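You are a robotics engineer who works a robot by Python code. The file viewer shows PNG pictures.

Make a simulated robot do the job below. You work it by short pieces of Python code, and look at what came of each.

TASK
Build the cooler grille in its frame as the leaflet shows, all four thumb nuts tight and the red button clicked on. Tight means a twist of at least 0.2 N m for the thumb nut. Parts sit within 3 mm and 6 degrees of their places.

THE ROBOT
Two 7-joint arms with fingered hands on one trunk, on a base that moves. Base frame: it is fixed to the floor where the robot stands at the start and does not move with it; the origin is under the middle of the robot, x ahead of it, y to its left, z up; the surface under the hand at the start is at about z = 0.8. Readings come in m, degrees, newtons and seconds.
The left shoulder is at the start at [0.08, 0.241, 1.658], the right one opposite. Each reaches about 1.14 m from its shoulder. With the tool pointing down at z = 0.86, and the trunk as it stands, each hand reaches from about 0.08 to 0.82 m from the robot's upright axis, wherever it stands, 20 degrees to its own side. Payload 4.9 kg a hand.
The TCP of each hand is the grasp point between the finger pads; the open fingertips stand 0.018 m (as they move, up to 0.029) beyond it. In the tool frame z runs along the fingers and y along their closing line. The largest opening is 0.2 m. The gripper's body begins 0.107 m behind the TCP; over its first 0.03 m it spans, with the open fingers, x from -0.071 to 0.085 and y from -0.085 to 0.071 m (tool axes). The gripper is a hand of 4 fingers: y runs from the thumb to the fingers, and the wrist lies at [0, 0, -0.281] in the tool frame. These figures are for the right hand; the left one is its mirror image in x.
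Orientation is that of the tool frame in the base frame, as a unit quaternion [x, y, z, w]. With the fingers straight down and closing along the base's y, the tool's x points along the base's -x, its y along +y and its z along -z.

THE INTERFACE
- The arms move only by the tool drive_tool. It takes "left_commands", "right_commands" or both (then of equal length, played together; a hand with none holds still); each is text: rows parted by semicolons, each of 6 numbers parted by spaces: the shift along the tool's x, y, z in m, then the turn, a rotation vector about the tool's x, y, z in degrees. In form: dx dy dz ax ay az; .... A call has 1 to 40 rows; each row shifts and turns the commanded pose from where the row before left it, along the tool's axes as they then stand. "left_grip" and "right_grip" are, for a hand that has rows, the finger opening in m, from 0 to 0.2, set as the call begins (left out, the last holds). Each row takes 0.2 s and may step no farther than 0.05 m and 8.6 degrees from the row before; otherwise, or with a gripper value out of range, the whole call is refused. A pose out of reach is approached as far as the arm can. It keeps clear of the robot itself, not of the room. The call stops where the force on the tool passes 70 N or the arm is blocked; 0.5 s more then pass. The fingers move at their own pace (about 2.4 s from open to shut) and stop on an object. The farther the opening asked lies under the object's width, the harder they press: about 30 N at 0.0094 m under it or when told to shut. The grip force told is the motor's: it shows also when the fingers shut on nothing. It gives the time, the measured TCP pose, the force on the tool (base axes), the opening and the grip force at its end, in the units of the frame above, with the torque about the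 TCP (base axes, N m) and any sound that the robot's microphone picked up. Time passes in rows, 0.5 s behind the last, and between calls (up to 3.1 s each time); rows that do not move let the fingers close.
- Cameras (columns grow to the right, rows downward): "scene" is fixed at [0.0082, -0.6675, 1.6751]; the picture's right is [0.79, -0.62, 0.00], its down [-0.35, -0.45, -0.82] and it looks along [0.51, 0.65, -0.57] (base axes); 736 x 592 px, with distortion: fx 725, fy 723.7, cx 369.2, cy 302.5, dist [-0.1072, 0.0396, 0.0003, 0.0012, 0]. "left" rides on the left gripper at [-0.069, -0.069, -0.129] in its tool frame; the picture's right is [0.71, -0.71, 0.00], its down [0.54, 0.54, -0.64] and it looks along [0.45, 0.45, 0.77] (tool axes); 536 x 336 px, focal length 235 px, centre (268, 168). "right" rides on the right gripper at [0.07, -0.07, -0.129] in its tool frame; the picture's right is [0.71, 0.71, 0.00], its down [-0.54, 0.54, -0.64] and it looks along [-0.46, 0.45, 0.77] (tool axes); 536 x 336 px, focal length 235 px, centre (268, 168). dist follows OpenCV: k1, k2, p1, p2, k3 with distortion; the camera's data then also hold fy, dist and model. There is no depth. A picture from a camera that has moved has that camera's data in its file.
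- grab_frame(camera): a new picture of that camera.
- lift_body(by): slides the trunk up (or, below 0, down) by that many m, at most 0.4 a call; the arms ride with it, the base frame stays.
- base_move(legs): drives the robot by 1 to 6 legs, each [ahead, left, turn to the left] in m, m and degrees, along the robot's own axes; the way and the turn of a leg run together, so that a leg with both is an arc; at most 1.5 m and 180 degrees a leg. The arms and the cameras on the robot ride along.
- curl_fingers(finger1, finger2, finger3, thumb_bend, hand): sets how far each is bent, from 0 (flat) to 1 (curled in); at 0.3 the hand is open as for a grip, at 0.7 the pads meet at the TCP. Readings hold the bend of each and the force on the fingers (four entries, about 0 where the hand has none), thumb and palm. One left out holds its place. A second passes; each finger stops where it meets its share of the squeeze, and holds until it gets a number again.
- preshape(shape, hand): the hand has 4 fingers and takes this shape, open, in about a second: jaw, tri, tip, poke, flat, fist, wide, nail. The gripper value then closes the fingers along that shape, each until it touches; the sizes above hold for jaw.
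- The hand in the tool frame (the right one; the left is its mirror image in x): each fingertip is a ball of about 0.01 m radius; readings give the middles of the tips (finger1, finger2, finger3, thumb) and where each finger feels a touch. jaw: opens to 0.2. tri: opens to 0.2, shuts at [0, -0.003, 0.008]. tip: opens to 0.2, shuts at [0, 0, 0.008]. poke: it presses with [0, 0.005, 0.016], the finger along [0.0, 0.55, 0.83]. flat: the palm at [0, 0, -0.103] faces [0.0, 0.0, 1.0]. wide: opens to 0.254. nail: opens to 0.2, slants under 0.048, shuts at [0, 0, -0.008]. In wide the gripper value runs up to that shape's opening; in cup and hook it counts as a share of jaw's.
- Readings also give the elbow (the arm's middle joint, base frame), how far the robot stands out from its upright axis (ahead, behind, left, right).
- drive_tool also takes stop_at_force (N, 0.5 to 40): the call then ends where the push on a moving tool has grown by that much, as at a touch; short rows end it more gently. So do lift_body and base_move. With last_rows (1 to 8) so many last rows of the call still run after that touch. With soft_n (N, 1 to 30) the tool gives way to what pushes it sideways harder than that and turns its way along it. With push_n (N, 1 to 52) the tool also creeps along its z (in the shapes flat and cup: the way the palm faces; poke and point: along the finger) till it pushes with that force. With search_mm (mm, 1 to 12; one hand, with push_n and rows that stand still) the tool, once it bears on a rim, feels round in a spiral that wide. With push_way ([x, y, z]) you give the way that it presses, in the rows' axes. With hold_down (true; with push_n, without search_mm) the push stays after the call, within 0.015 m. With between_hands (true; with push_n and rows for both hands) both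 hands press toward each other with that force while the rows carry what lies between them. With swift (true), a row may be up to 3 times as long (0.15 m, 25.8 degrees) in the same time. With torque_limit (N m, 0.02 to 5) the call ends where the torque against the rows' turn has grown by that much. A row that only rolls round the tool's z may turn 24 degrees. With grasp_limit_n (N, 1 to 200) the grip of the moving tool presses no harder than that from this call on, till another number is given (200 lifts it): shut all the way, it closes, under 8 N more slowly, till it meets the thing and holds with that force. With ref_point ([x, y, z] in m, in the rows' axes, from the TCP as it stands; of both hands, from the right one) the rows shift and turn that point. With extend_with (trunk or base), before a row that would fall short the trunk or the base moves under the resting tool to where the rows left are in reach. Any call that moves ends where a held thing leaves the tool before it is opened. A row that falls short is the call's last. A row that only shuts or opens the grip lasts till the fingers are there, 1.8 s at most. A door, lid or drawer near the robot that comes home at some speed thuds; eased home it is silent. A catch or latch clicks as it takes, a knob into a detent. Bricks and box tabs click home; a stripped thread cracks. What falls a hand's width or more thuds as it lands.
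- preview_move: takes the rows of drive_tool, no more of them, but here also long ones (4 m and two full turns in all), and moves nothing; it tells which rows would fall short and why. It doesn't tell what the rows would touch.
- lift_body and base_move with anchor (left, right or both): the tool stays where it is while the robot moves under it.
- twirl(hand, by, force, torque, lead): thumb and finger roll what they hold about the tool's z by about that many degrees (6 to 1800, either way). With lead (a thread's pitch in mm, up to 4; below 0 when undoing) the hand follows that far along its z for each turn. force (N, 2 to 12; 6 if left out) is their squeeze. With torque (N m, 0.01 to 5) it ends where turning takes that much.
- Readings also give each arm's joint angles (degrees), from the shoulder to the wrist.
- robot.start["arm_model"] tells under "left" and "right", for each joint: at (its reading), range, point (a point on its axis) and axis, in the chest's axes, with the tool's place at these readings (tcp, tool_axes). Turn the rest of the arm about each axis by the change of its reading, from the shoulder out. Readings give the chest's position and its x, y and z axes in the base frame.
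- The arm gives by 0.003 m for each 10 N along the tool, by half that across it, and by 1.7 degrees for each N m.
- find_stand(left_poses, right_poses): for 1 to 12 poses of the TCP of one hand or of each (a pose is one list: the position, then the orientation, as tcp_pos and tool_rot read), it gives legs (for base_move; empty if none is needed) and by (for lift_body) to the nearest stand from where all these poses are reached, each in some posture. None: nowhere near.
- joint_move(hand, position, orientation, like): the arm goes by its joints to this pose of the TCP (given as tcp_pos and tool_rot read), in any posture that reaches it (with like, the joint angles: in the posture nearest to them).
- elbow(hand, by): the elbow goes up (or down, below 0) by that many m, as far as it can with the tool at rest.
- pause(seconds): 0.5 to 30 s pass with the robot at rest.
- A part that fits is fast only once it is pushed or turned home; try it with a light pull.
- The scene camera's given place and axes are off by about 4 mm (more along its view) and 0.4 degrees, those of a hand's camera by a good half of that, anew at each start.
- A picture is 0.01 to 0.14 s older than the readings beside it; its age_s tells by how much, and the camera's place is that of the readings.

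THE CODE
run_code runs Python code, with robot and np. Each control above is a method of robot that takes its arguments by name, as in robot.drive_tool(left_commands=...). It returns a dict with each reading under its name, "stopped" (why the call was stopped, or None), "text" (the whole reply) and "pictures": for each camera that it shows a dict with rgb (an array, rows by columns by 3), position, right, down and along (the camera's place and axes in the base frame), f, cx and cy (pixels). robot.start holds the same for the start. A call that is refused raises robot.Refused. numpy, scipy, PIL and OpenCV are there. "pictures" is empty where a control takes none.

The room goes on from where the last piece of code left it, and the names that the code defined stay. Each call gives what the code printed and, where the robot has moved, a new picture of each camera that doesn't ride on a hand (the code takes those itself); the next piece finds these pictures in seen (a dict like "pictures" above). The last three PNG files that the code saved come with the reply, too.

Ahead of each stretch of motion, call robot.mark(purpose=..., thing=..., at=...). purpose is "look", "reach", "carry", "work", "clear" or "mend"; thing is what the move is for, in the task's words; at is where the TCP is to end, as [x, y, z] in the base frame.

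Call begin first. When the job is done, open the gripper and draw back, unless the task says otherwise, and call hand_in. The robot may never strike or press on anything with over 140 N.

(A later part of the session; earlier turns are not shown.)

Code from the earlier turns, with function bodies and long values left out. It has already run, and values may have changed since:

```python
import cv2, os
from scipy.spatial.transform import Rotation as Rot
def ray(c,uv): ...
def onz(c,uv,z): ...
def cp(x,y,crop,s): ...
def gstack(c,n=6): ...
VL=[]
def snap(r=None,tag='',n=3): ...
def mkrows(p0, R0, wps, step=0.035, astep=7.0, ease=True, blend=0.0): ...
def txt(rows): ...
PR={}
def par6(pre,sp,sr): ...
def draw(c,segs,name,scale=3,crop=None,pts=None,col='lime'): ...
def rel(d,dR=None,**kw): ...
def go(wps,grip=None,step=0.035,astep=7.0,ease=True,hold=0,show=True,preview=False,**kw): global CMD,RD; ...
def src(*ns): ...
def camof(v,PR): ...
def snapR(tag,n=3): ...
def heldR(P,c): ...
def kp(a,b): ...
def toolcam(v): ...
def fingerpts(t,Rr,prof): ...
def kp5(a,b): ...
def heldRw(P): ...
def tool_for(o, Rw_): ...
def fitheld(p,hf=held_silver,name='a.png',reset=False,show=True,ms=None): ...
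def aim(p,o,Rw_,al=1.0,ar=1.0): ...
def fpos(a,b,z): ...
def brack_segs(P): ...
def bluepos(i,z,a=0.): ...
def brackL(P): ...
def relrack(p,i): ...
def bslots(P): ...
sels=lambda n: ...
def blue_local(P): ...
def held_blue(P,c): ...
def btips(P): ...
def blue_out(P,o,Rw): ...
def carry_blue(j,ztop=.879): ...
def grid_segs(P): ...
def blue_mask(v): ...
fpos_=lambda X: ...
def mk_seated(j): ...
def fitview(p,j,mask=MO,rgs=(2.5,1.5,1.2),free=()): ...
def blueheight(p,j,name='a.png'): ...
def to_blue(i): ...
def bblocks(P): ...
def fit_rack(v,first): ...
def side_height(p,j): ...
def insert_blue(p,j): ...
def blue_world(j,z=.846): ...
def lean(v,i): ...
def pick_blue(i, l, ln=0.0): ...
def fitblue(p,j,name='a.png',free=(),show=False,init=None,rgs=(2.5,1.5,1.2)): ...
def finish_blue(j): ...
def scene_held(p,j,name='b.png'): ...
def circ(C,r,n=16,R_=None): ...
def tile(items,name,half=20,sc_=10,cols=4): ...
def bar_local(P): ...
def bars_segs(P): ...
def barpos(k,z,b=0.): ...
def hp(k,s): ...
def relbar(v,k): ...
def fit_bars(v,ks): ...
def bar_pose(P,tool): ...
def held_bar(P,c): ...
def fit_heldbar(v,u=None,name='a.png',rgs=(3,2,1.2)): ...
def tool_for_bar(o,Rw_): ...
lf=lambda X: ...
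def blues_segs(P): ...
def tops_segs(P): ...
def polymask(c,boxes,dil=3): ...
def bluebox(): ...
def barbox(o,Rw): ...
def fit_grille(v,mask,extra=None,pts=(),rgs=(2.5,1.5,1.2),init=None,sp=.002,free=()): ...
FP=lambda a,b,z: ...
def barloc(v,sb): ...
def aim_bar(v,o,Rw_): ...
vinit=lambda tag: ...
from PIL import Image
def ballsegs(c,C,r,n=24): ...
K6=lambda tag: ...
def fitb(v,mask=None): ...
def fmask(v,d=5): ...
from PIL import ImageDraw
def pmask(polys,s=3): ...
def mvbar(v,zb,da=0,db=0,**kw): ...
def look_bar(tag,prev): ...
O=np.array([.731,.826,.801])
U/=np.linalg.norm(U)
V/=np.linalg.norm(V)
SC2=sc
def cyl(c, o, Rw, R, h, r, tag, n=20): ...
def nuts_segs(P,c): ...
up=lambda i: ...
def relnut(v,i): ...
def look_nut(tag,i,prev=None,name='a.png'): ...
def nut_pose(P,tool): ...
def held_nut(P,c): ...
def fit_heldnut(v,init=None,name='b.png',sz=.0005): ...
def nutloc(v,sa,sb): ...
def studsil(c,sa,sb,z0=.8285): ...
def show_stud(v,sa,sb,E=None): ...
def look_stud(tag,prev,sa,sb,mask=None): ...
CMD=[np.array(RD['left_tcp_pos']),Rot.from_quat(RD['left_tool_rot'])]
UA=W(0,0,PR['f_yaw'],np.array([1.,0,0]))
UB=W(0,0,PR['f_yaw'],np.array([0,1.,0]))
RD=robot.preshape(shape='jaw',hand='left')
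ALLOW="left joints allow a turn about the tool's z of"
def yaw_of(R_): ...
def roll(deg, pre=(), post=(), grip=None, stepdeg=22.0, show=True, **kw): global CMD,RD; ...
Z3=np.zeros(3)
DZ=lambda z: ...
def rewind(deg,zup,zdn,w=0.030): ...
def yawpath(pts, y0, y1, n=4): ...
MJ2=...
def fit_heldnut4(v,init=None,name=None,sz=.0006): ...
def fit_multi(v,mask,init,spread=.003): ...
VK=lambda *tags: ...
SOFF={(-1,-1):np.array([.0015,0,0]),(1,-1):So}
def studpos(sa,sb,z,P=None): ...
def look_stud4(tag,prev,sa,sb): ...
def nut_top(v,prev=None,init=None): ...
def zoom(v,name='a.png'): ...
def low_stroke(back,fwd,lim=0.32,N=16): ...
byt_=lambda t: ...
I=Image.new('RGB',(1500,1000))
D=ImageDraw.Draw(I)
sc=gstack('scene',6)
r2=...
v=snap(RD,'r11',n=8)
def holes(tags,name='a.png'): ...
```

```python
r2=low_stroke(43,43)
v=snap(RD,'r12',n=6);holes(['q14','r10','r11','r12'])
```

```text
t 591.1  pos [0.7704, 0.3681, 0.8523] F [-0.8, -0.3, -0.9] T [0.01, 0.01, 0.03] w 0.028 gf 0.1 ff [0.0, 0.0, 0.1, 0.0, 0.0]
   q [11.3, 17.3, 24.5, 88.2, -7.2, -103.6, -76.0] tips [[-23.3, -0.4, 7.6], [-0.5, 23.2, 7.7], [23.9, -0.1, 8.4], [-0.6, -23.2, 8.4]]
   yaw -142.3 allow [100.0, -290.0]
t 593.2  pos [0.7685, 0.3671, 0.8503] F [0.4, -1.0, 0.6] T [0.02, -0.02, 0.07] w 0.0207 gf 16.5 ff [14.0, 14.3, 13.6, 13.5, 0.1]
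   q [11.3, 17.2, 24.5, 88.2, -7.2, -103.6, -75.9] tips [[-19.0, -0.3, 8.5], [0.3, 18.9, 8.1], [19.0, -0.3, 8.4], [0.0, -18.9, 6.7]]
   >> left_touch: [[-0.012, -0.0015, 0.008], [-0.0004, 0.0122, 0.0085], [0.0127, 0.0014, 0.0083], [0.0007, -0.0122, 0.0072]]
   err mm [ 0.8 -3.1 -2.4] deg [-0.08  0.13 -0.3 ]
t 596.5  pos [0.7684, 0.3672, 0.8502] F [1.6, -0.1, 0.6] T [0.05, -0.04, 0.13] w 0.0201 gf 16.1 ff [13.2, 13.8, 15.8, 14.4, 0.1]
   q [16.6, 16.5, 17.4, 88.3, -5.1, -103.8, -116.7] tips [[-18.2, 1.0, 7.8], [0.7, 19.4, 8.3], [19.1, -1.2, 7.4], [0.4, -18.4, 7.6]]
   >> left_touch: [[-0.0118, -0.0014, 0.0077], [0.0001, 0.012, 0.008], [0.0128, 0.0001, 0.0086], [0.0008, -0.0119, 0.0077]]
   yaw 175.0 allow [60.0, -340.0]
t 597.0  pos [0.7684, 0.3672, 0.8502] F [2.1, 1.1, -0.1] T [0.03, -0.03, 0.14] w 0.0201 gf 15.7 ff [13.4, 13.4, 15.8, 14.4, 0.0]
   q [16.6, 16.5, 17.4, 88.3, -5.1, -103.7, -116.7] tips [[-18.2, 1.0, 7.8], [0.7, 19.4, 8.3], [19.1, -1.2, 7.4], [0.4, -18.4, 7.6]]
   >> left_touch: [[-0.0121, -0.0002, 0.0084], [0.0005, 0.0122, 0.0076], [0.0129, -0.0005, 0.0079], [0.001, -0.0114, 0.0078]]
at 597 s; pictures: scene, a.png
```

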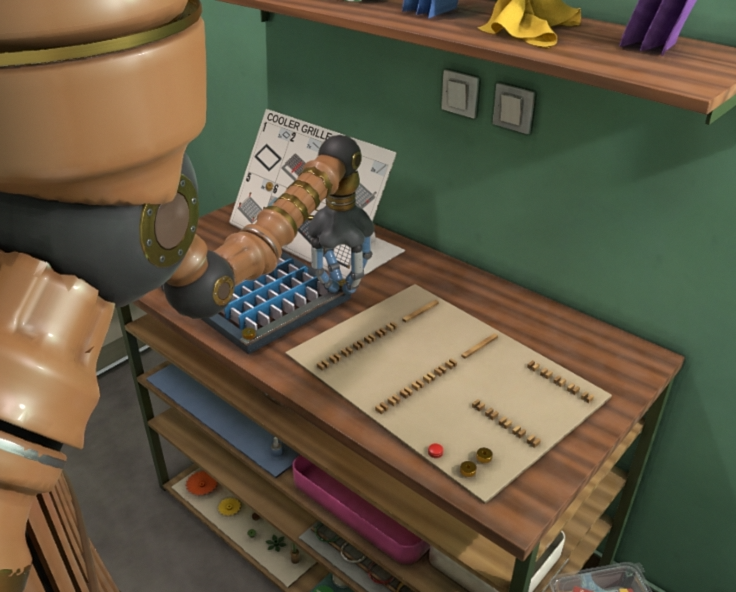

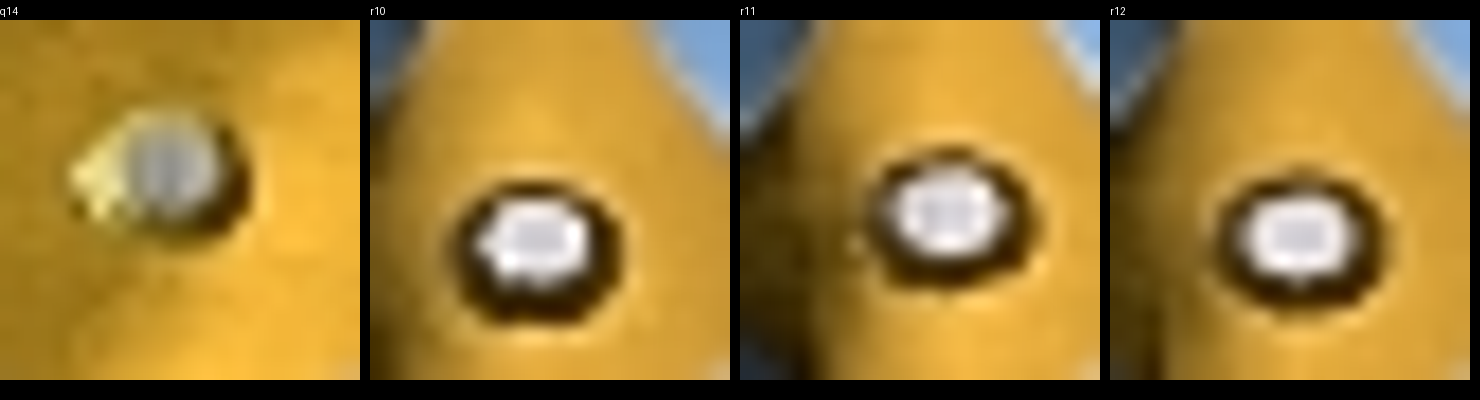

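```python
r2=low_stroke(40,40,lim=0.31)
```

```text
t 599.1  pos [0.7685, 0.3678, 0.8509] F [0.7, -0.1, -0.3] T [0.02, 0.03, -0.03] w 0.027 gf 0.1 ff [0.0, 0.1, 0.0, 0.0, 0.1]
   q [10.8, 17.1, 25.0, 88.5, -7.3, -103.6, -79.0] tips [[-24.0, -0.2, 8.4], [-0.2, 24.3, 8.9], [24.4, -0.4, 8.9], [0.2, -23.6, 8.2]]
   yaw -145.4 allow [100.0, -300.0]
t 600.5  pos [0.7701, 0.3679, 0.8517] F [0.8, -1.2, -0.8] T [0.01, -0.04, 0.1] w 0.0196 gf 16.1 ff [13.7, 15.4, 15.6, 14.2, 0.0]
   q [10.8, 17.1, 25.0, 88.5, -7.3, -103.6, -79.0] tips [[-19.6, -0.5, 8.5], [-0.8, 18.7, 8.0], [20.0, -1.0, 8.2], [-0.2, -19.2, 8.0]]
   >> left_touch: [[-0.0114, -0.0012, 0.008], [-0.0011, 0.0139, 0.0082], [0.0127, 0.0011, 0.0086], [0.0024, -0.0117, 0.0079]]
   err mm [ 2.4 -2.3 -1. ] deg [-0.01 -0.09 -0.45]
t 605.0  pos [0.7685, 0.3689, 0.8524] F [0.1, 1.9, -0.7] T [0.0, 0.0, 0.35] w 0.0197 gf 16.2 ff [13.5, 15.7, 18.2, 16.0, 0.0]
   q [16.0, 16.7, 18.5, 88.3, -5.3, -103.9, -116.9] tips [[-19.6, -0.5, 8.5], [0.7, 20.1, 7.6], [20.3, -1.4, 8.3], [-0.2, -19.2, 8.0]]
   >> left_touch: [[-0.0117, 0.0008, 0.0075], [0.0021, 0.0124, 0.0079], [0.0141, 0.0001, 0.008], [0.0004, -0.0124, 0.0085]]
   yaw 175.2 allow [60.0, -340.0]
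t 605.5  pos [0.7688, 0.3692, 0.8524] F [0.9, 2.6, 0.1] T [0.05, -0.01, 0.32] w 0.0192 gf 16.6 ff [11.2, 17.6, 16.3, 14.1, 0.1]
   q [16.0, 16.7, 18.5, 88.3, -5.3, -103.9, -116.9] tips [[-16.6, -5.1, 7.3], [-0.4, 20.1, 8.1], [19.6, -0.7, 7.4], [-0.2, -19.2, 8.0]]
   >> left_touch: [[-0.0106, -0.0035, 0.0068], [0.0011, 0.0137, 0.0082], [0.0141, -0.0002, 0.008], [0.0001, -0.0115, 0.0083]]
at 605 s; pictures: scene
```

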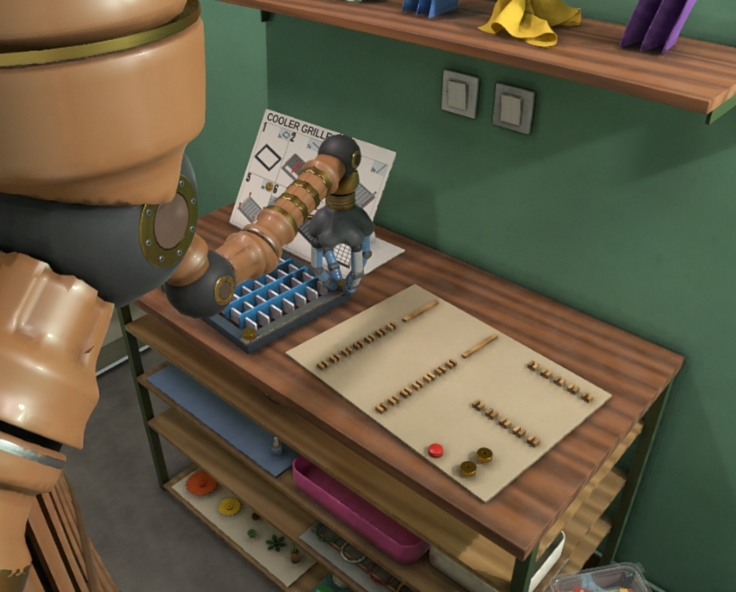

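```python
def reds(c,minpix=3):
    im=c['rgb'].astype(int);m=((im[...,0]-im[...,1]>45)&(im[...,0]-im[...,2]>40)&(im[...,1]-im[...,2]<18)).astype(np.uint8)
    n,lab,st,ce=cv2.connectedComponentsWithStats(m);return [(ce[i],st[i,4]) for i in range(1,n) if st[i,4]>=minpix]
Nn=np.cross(U,V);Nn/=np.linalg.norm(Nn)
def topl(c,u):
    o=c['position'];d=ray(c,np.array(u));d=d[1] if isinstance(d,tuple) else d;s=((O-o)@Nn)/(d@Nn);X=o+s*d;return np.array([(X-O)@U,(X-O)@V]),o,d,s
feat={'a':(.036,.066),'b':(.059,.099),'c':(.094,.043),'d':(.119,.079),'e':(.176,.078),'f':(.263,.063),'g':(.374,.038)}
obs={k:[] for k in feat}
views=[p for p in VL if p['tag'] in('n11','n12','n13','n14','n15','n16','b5','b6','b7','b8','p10','p11','p12','p13','q4','q5','q6','e3_82','d3_81','c3_80','e2_89','d2_88','p1_5','p1_4','p2_5_52','p2_4_48')]+[SC2]
for p in views:
    c=camof(p,PR)
    for u,a in reds(c):
        uv,o,d,s=topl(c,u)
        if s<0: continue
        for k,f in feat.items():
            if np.linalg.norm(uv-f)<.011: obs[k].append((o,d,p.get('tag','sc'),uv.round(4),a))
PTS3=[]
for k,ob in obs.items():
    if len({x[2] for x in ob})<2: continue
    A=sum(np.eye(3)-np.outer(d,d) for o,d,*_ in ob);b=sum((np.eye(3)-np.outer(d,d))@o for o,d,*_ in ob);X=np.linalg.solve(A,b)
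    print(k,X.round(4),'lf',lf(X),'res',np.round([np.linalg.norm(np.cross(X-o,d))*1e3 for o,d,*_ in ob],1),[x[2] for x in ob],'cond',np.linalg.eigvalsh(A)[0].round(3));PTS3.append(X)
```

```text
at 605 s; pictures: none, as the robot has not moved
```

```python
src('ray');print(O,U,V,Nn,len(views))
for p in views[::3]+[SC2]:
    c=camof(p,PR);print(p.get('tag'),[(u.round(0).tolist(),int(a),topl(c,u)[0].round(3).tolist()) for u,a in reds(c,2)][:10])
```

```text
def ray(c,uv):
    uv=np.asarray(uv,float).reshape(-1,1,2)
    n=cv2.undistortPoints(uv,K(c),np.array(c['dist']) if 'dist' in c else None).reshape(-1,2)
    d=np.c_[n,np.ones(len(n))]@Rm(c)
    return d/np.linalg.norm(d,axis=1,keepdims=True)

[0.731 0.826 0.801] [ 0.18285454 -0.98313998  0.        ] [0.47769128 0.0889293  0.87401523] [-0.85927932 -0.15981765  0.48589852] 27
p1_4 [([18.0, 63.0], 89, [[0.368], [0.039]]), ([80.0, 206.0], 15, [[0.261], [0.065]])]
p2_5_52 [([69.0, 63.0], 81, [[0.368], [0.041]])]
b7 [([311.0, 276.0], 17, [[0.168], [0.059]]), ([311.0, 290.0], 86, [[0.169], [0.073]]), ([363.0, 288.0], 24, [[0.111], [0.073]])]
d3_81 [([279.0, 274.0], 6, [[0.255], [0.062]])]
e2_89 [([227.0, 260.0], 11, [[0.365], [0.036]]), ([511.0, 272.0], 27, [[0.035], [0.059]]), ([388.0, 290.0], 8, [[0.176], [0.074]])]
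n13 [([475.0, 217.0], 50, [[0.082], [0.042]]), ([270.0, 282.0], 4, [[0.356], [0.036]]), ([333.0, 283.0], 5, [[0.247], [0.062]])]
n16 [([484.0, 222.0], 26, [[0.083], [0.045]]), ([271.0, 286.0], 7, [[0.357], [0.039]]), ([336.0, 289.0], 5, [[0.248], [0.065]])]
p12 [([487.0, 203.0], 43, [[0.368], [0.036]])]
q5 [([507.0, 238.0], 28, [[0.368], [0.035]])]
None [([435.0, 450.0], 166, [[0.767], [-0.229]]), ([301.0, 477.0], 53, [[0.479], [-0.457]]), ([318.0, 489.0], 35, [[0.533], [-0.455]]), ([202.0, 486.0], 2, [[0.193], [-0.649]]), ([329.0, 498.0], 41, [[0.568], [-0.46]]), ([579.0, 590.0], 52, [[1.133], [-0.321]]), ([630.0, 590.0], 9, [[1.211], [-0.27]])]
at 605 s; pictures: none, as the robot has not moved
```

```python
def topl(c,u):
    o=c['position'];d=ray(c,np.array(u))[0];s=((O-o)@Nn)/(d@Nn);X=o+s*d;return np.array([(X-O)@U,(X-O)@V]),o,d,s
feat={'a':(.036,.063),'b':(.059,.097),'c':(.094,.043),'d':(.119,.077),'e':(.176,.078),'f':(.263,.063),'g':(.374,.038)}
obs={k:[] for k in feat};cS=camof(SC2,PR)
for k,f in feat.items():
    X=O+U*f[0]+V*f[1];d=X-cS['position'];obs[k]+=[(cS['position'],d/np.linalg.norm(d),'sc',f,0)]*3
for p in views[:-1]:
    c=camof(p,PR)
    for u,a in reds(c,4):
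        uv,o,d,s=topl(c,u)
        if s<0: continue
        for k,f in feat.items():
            if abs(uv[1]-f[1])<.007 and abs(uv[0]-f[0]+.008)<.013: obs[k].append((o,d,p['tag'],uv.round(4),a))
PTS3=[]
for k,ob in obs.items():
    if len({x[2] for x in ob})<2: continue
    A=sum(np.eye(3)-np.outer(d,d) for o,d,*_ in ob);b=sum((np.eye(3)-np.outer(d,d))@o for o,d,*_ in ob);X=np.linalg.solve(A,b)
    print(k,X.round(4),'lf',lf(X),'res',np.round([np.linalg.norm(np.cross(X-o,d))*1e3 for o,d,*_ in ob[2:]],1),'cond',np.linalg.eigvalsh(A)[0].round(3));PTS3.append(X)
c=camof(byt_('r2'),PR);print('corner',onz(c,np.array(cp(868,70,(0,0),3)),.8012))
```

```text
a [0.7761 0.8117 0.8467] lf 0.016 res [0.6 0.8 1. ] cond 0.041
c [0.7758 0.7497 0.8323] lf 0.013 res [1.1 1.4 0.4 0.4 0.4 0.4 0.6 3.6] cond 1.377
d [0.797  0.7291 0.8607] lf 0.014 res [0.1 0.5 0.1 0.3] cond 0.402
e [0.806  0.6699 0.8626] lf 0.011 res [0.6 3.9 1.8 1.7 5.6 6.  5.1] cond 0.719
f [0.8166 0.5831 0.8507] lf 0.012 res [1.5 0.5 1.4 0.2 0.9 0.8 0.5 0.8 0.5 0.6 3.1] cond 3.488
g [0.8241 0.4697 0.828 ] lf 0.011 res [0.6 1.2 0.8 1.  0.7 0.9 0.9 0.5 0.8 0.3 0.6 0.5 2.8 0.8 0.8 0.7 4.4 1.2
 1.3 1.2] cond 4.705
corner [0.81651377 0.40770746 0.8012    ]
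at 605 s; pictures: none, as the robot has not moved
```

```python
UL=[2,3]
robot.mark(purpose='clear',thing='second thumb nut',at=[0.768,0.368,0.872])
roll(0,pre=[Z3,DZ(.002),DZ(.005),DZ(.010)],grip=0.030,grasp_limit_n=200)
P1=np.array([PR['u2_x']+.0015,PR['u2_y']+.002,0.852])
robot.mark(purpose='reach',thing='third thumb nut',at=[0.666,-0.149,0.83])
wps=yawpath([[0.76,0.33,0.876],[0.675,-0.10,0.868],P1],-185,-39)
go(wps,preview=True,astep=8.3)
if max(RD['left_finger forces'])<.5: go(wps,grip=0.037,astep=8.3)
v,d=look_nut('s1',2,'r1')
```

```text
t 607.4  pos [0.7684, 0.3678, 0.8688] F [0.2, -0.3, -0.1] T [0.0, -0.03, 0.0] w 0.0301 gf 0.1 ff [0.1, 0.0, 0.0, 0.0, 0.0]
   q [16.0, 17.0, 18.2, 90.2, -5.3, -106.2, -117.6] tips [[-25.1, -0.4, 8.7], [0.2, 24.9, 9.0], [23.8, 0.1, 8.6], [0.8, -24.8, 8.3]]
   yaw 174.5 allow [60.0, -340.0]
every row is in reach
left fingertips at the last pose, as now bent (base frame): [[0.681, -0.167, 0.844], [0.679, -0.131, 0.843], [0.644, -0.135, 0.844], [0.647, -0.169, 0.844]]
t 611.7  pos [0.6612, -0.1498, 0.8528] F [-0.2, 0.4, -0.1] T [0.01, -0.03, 0.01] w 0.0359 gf 0.0 ff [0.0, 0.0, 0.1, 0.1, 0.0]
   q [-36.2, 14.6, 13.7, 90.7, -3.7, -105.0, 85.5] tips [[-27.3, -0.1, 8.0], [0.1, 28.2, 8.7], [27.8, 0.3, 8.2], [-0.9, -28.1, 7.6]]
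   err mm [-5.5 -1.5  0.8] deg [ 0.36 -0.01 -0.37]
 edge s1 nuts_segs 25 med|r| px 0.06
vs1_x=-0.0005(0.0001)  vs1_rx=0.1147(0.0986)  vs1_y=0.0002(0.0003)  vs1_ry=0.0151(0.0969)  vs1_z=-0.0014(0.0005)  vs1_rz=0.0086(0.0938)
nut top in tool mm [-4.    1.42 30.18] tilt [-0.0005  0.0074]
at 612 s; pictures: scene, a.png
```

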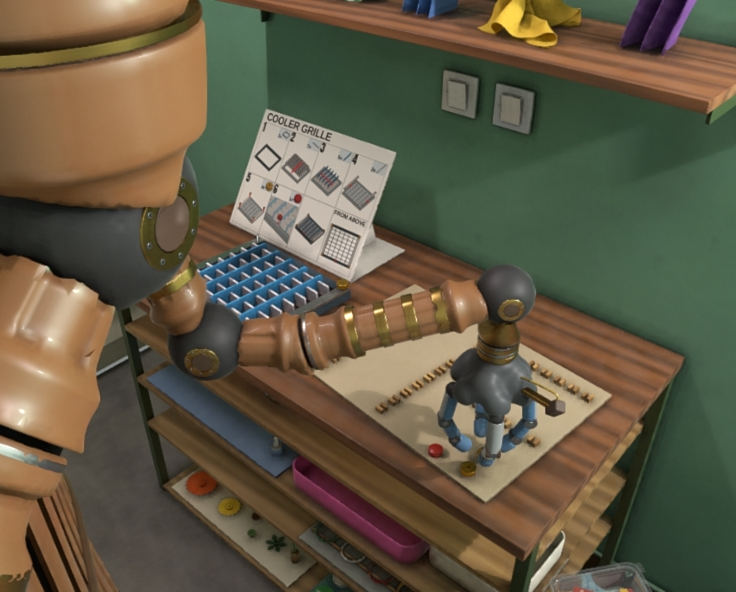

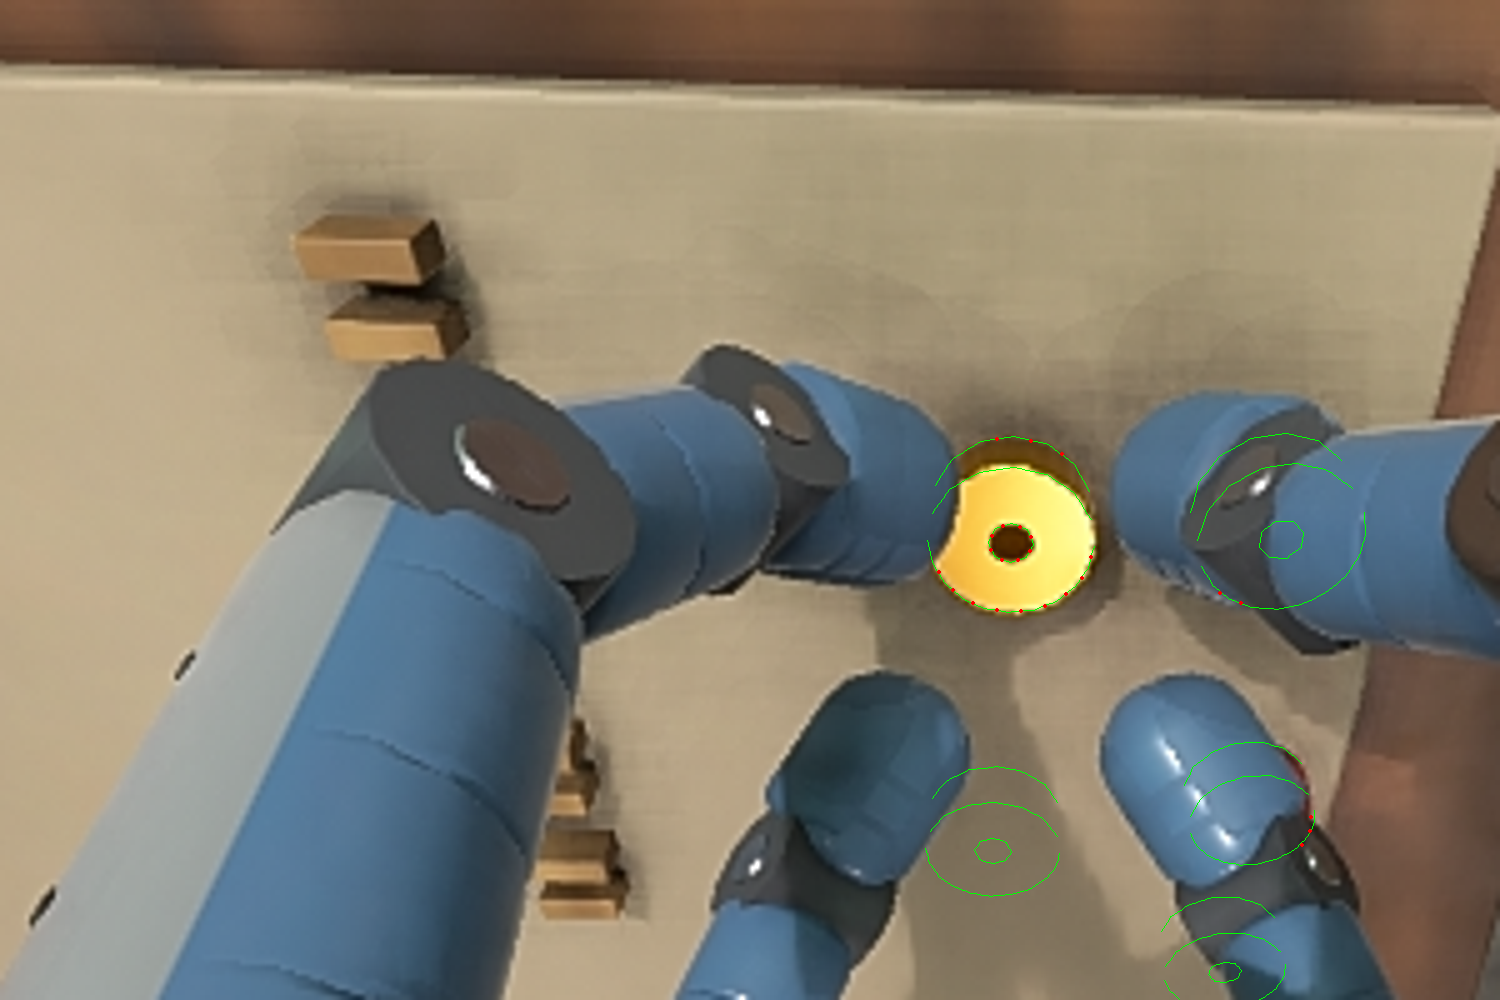

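```python
p=CMD[0]+[d[0],d[1],-.008];Rc=Rot.from_rotvec([-.25,0,0],degrees=True)*CMD[1]
go([(p,Rc),(p+[0,0,d[2]+.008+.0075],Rc)],step=.008)
v,d=look_nut('s2',2,'s1')
```

```text
t 613.7  pos [0.6667, -0.1514, 0.829] F [-0.3, 0.1, -0.9] T [-0.03, 0.02, -0.03] w 0.0359 gf 0.0 ff [0.0, 0.0, 0.0, 0.0, 0.1]
   q [-35.7, 14.6, 13.9, 87.5, -3.1, -101.3, 85.1] tips [[-27.3, -0.1, 8.0], [0.1, 28.2, 8.7], [27.8, 0.3, 8.2], [-0.9, -28.1, 7.6]]
   err mm [-3.9 -1.9 -0.3] deg [-0.18  0.15 -0.52]
 edge s2 nuts_segs 38 med|r| px 0.09
vs2_x=-0.0002(0.0001)  vs2_rx=0.1425(0.0944)  vs2_y=0.0008(0.0002)  vs2_ry=-0.0132(0.0927)  vs2_z=-0.0009(0.0003)  vs2_rz=0.1025(0.0794)
nut top in tool mm [ 0.74 -0.38  7.51] tilt [-0.0016 -0.0049]
at 614 s; pictures: scene, a.png
```

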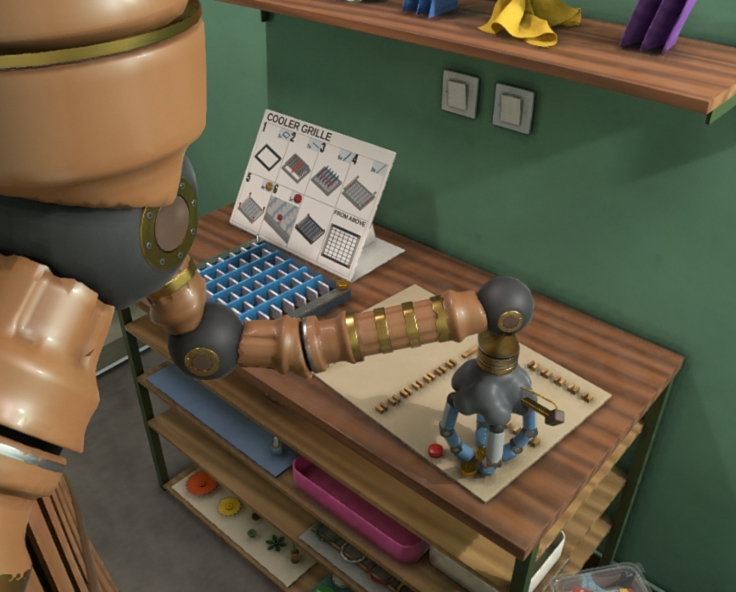

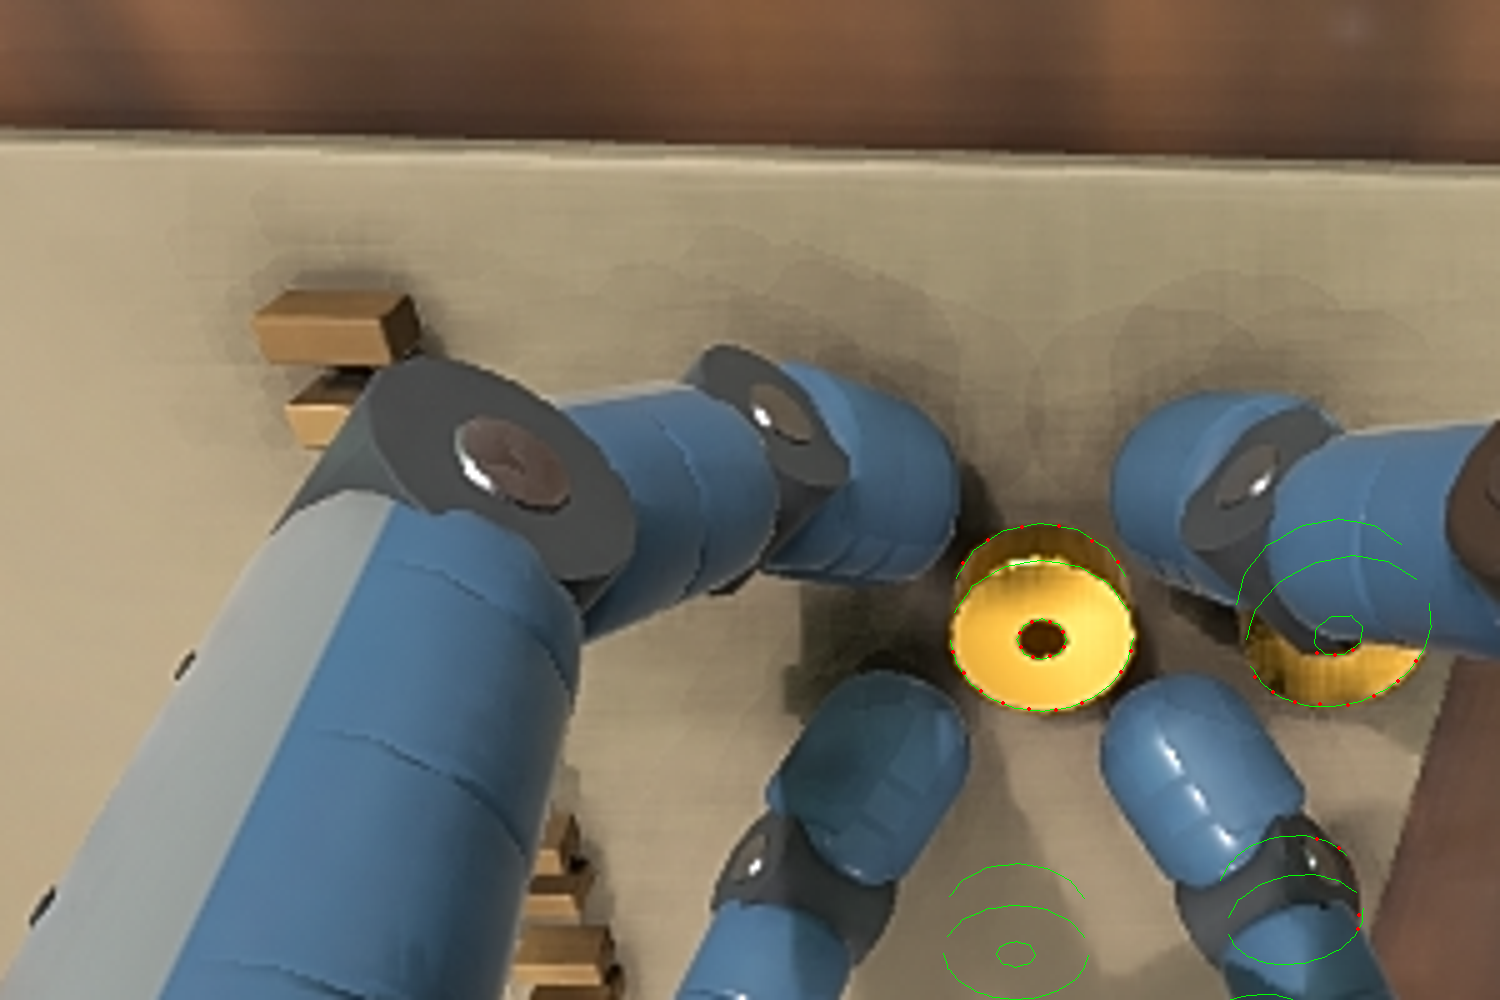

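```python
rel([d[0]*.5,d[1]*.5,-.0011],grip=0.014,hold=5,grasp_limit_n=7)
SOFF[(1,1)]=-UA*.0016;SOFF[(-1,1)]=UA*.0015
S=studpos(1,1,0);T=np.r_[S[:2]+[.003,.000],0.878]
robot.mark(purpose='carry',thing='third thumb nut',at=list(T.round(3)))
rel([0,0,.02],step=.008)
wps=yawpath([[0.675,-0.10,0.872],[0.69,0.30,0.888],[0.715,0.62,0.886],T],-39,98)
rows=mkrows(CMD[0],CMD[1],wps,.2,40,False)
print(robot.preview_move(left_commands=txt(rows+[np.r_[0,0,.022,0,0,0],np.r_[0,0,0,0,0,-30]]+[np.r_[0,0,0,0,0,37.]]*10))['text'])
print(robot.preview_move(left_commands=txt(rows+[np.r_[0,0,.022,0,0,0]]+[np.r_[0,0,0,0,0,-15]]*6))['text'])
```

```text
t 615.3  pos [0.6662, -0.151, 0.8282] F [0.1, -0.5, 0.1] T [0.01, -0.02, 0.0] w 0.024 gf 5.5 ff [3.4, 4.1, 3.6, 4.1, 0.1]
   q [-35.8, 14.6, 13.9, 87.3, -3.1, -101.1, 85.2] tips [[-20.7, 0.1, 7.0], [0.7, 19.4, 9.0], [21.2, -0.6, 6.3], [-0.3, -20.9, 8.4]]
   >> left_touch: [[-0.0135, 0.0016, 0.006], [0.0014, 0.0125, 0.0079], [0.0126, -0.002, 0.0075], [-0.0024, -0.0131, 0.0081]]
   err mm [-4.  -1.6 -0. ] deg [-0.22  0.04 -0.52]
t 616.5  pos [0.6666, -0.1508, 0.848] F [0.0, -0.5, -1.1] T [0.05, -0.01, 0.01] w 0.0253 gf 6.7 ff [4.8, 5.4, 4.8, 4.9, 0.0]
   q [-35.7, 14.8, 13.8, 89.8, -3.1, -103.7, 85.1] tips [[-20.4, -0.2, 5.8], [-0.2, 19.8, 7.5], [20.0, 0.5, 6.6], [-1.2, -21.4, 6.6]]
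   >> left_touch: [[-0.0129, 0.0025, 0.0051], [0.0023, 0.0118, 0.0076], [0.0129, -0.0023, 0.0068], [-0.0016, -0.013, 0.007]]
   err mm [-3.6 -1.4 -0.2] deg [-0.22  0.04 -0.52]
every row is in reach
left fingertips at the last pose, as now bent (base frame): [[0.733, 0.675, 0.849], [0.724, 0.648, 0.848], [0.751, 0.64, 0.848], [0.761, 0.667, 0.848]]
left hand would fall short: row 11, 12 (row 11: joint 7 at its end (1 is at the shoulder); short by 0.0 m and 13.0 degrees; another posture of the arm reaches the last pose; with extend_with the robot looks for a place from which the rows are in reach)
left fingertips at the last pose, as now bent (base frame): [[0.722, 0.655, 0.849], [0.744, 0.637, 0.848], [0.762, 0.66, 0.848], [0.739, 0.678, 0.848]]
at 617 s; pictures: scene
```

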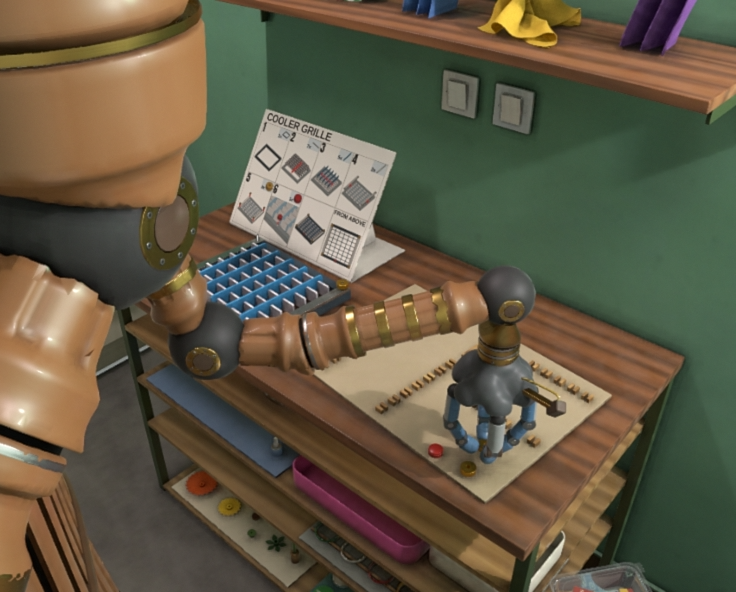

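```python
wps=yawpath([[0.675,-0.10,0.872],[0.69,0.30,0.888],[0.715,0.62,0.886],T],-39,100)
go(wps,step=.04,astep=7.5);print(RD.get(ALLOW))
v=snap(RD,'s3');par6('vs3_',.002,.25);Image.fromarray(v['rgb']).resize((1608,1008),Image.LANCZOS).save('a.png')
fit_heldnut4(v,[0,0,.0058,0,0],'c.png')
```

```text
t 621.4  pos [0.7411, 0.6601, 0.8775] F [-0.8, 0.0, 0.0] T [0.02, -0.03, 0.06] w 0.0251 gf 7.1 ff [4.5, 5.0, 5.0, 4.8, 0.1]
   q [28.5, 41.4, 50.6, 64.5, -30.9, -93.5, 129.6] tips [[-19.9, 0.0, 6.8], [-0.9, 19.8, 6.5], [20.0, 0.5, 6.6], [-0.2, -20.3, 6.9]]
   >> left_touch: [[-0.0127, 0.001, 0.0065], [0.0017, 0.0117, 0.0067], [0.013, -0.002, 0.0068], [-0.0023, -0.0131, 0.0073]]
   err mm [ 3.   0.5 -0.5] deg [-0.12  0.4  -0.59]
[330.0, -50.0]
 edge s3 held_nut 23 med|r| px 0.27
held [np.float64(-0.09), np.float64(0.1), np.float64(5.4), np.float64(0.04), np.float64(1.43)]
at 621 s; pictures: scene, a.png, c.png
```

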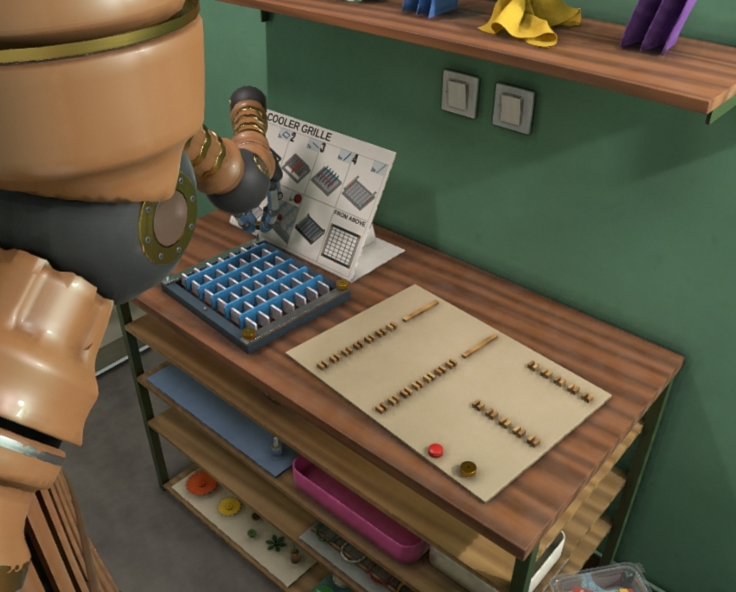

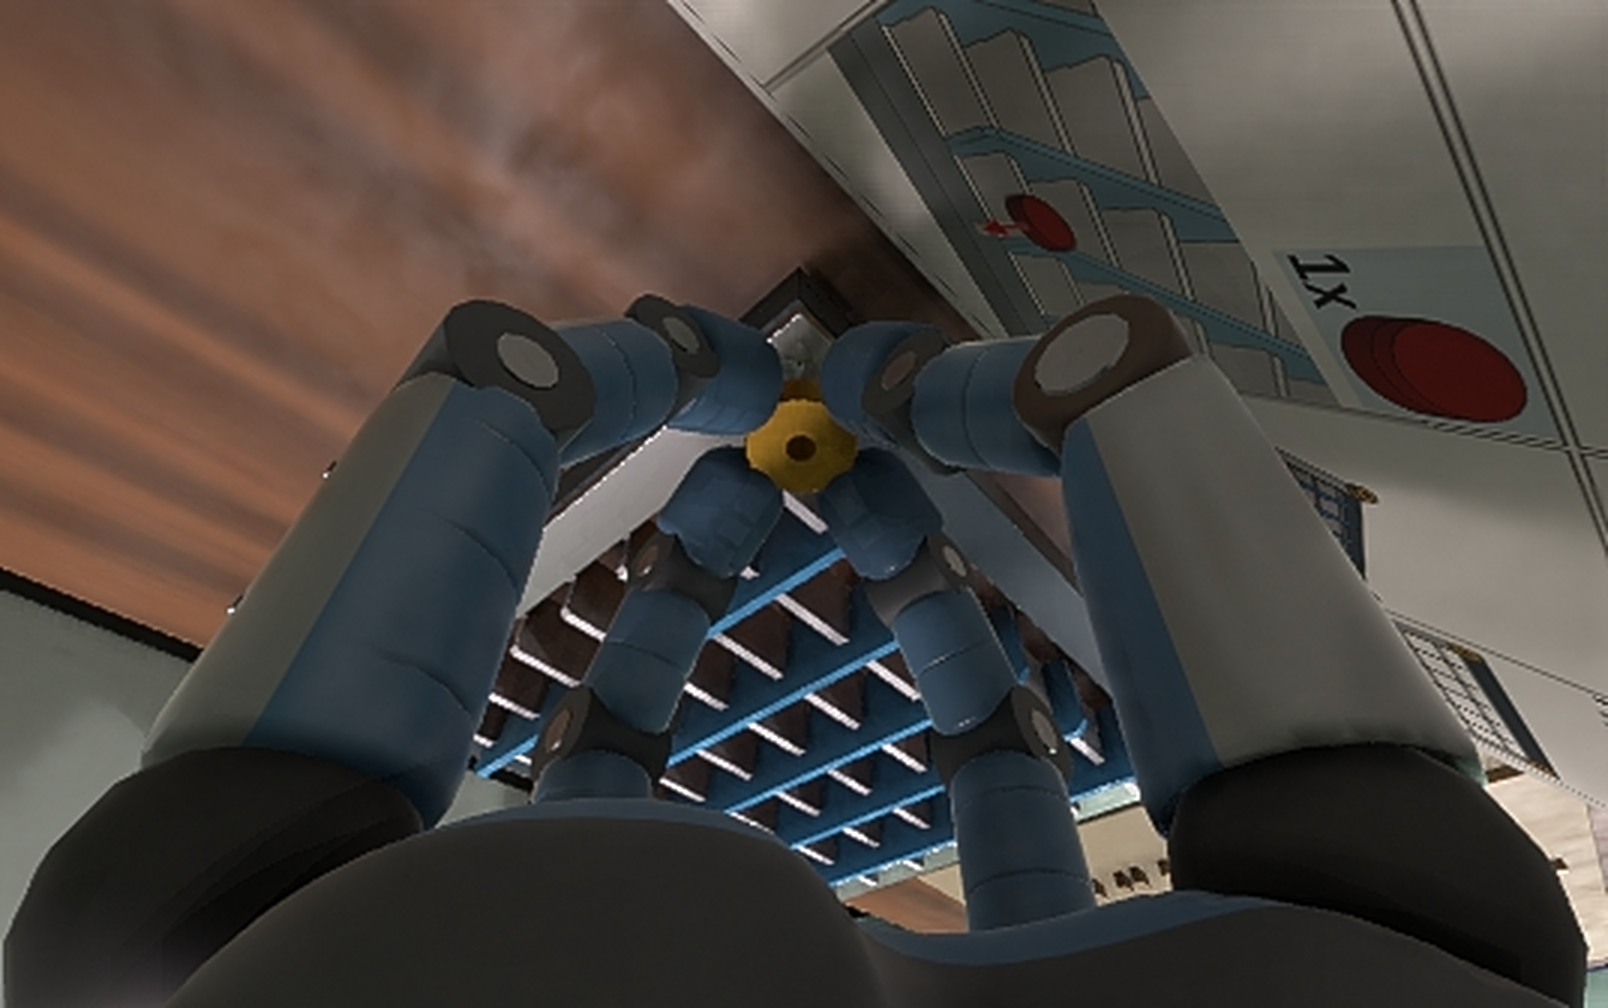

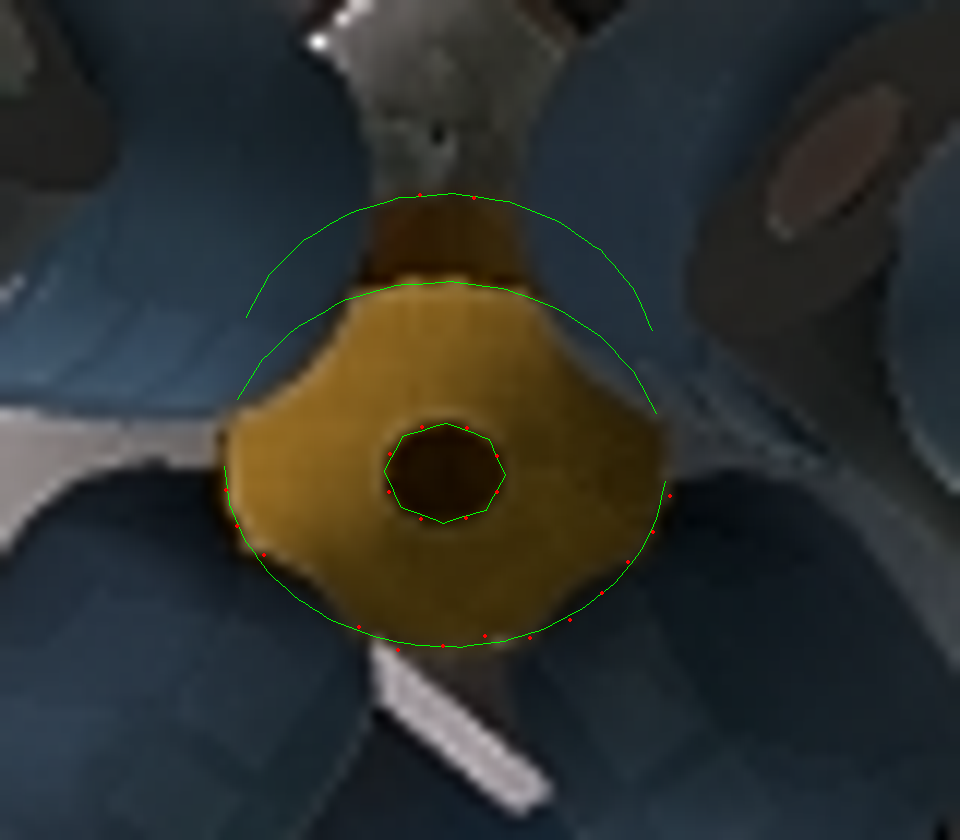

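```python
WIN=1-pmask([[(790,500),(812,500),(850,580),(890,640),(925,730),(925,770),(945,800),(950,900),(860,895),(790,835),(720,802),(672,795),(680,720),(720,630),(745,580),(770,550)],
 [(560,480),(660,440),(690,450),(650,520),(615,580),(590,660),(540,720),(525,790),(480,780),(500,680),(545,560)],
 [(900,465),(960,485),(1055,490),(1085,640),(1140,790),(1085,810),(1080,740),(1030,680),(985,590),(950,520)]])
MJ3=MJ2|WIN
E=fit_multi(v,MJ3,[-.005,.001,-.003,0,0.3,-.45]);d=nutloc(v,1,1);show_stud(v,1,1,E)
def barends(sa,sb):
    S=studpos(sa,sb,.8285);L=.0136;w=.0103
    P=[S+UA*sa*x+UB*y for x,y in((-.1,w),(L,w),(L,-w),(-.1,-w))];return np.concatenate([[[P[i],P[i+1]] for i in range(3)],circ(S,.004,12)])
c=camof(v,PR);p2=dict(c);im=np.asarray(v.get('rgbf',v['rgb'])).astype(float);p2['rgb']=np.clip((im-20)*2.6,0,255).astype(np.uint8)
draw(p2,np.concatenate([studsil(c,1,1),barends(1,1)]),'b.png',16,(237,85,297,145));Image.fromarray(p2['rgb']).crop((237,85,297,145)).resize((960,960),Image.BICUBIC).save('c.png')
```

```text
edge s3 blues_segs 30 med|r| px 0.14
 edge s3 tops_segs 33 med|r| px 0.13
vs3_x=-0.0025(0.0004)  vs3_rx=-0.1846(0.0944)  vs3_y=0.0003(0.0005)  vs3_ry=0.2835(0.1238)  vs3_z=-0.0026(0.0006)  vs3_rz=-0.3943(0.1079)
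nut foot - stud top mm (world) [ 4.73 -1.29 14.38] nut axis [0.4 1.7] tool axis [0.67 0.3 ]
at 621 s; pictures: a.png, b.png, c.png
```

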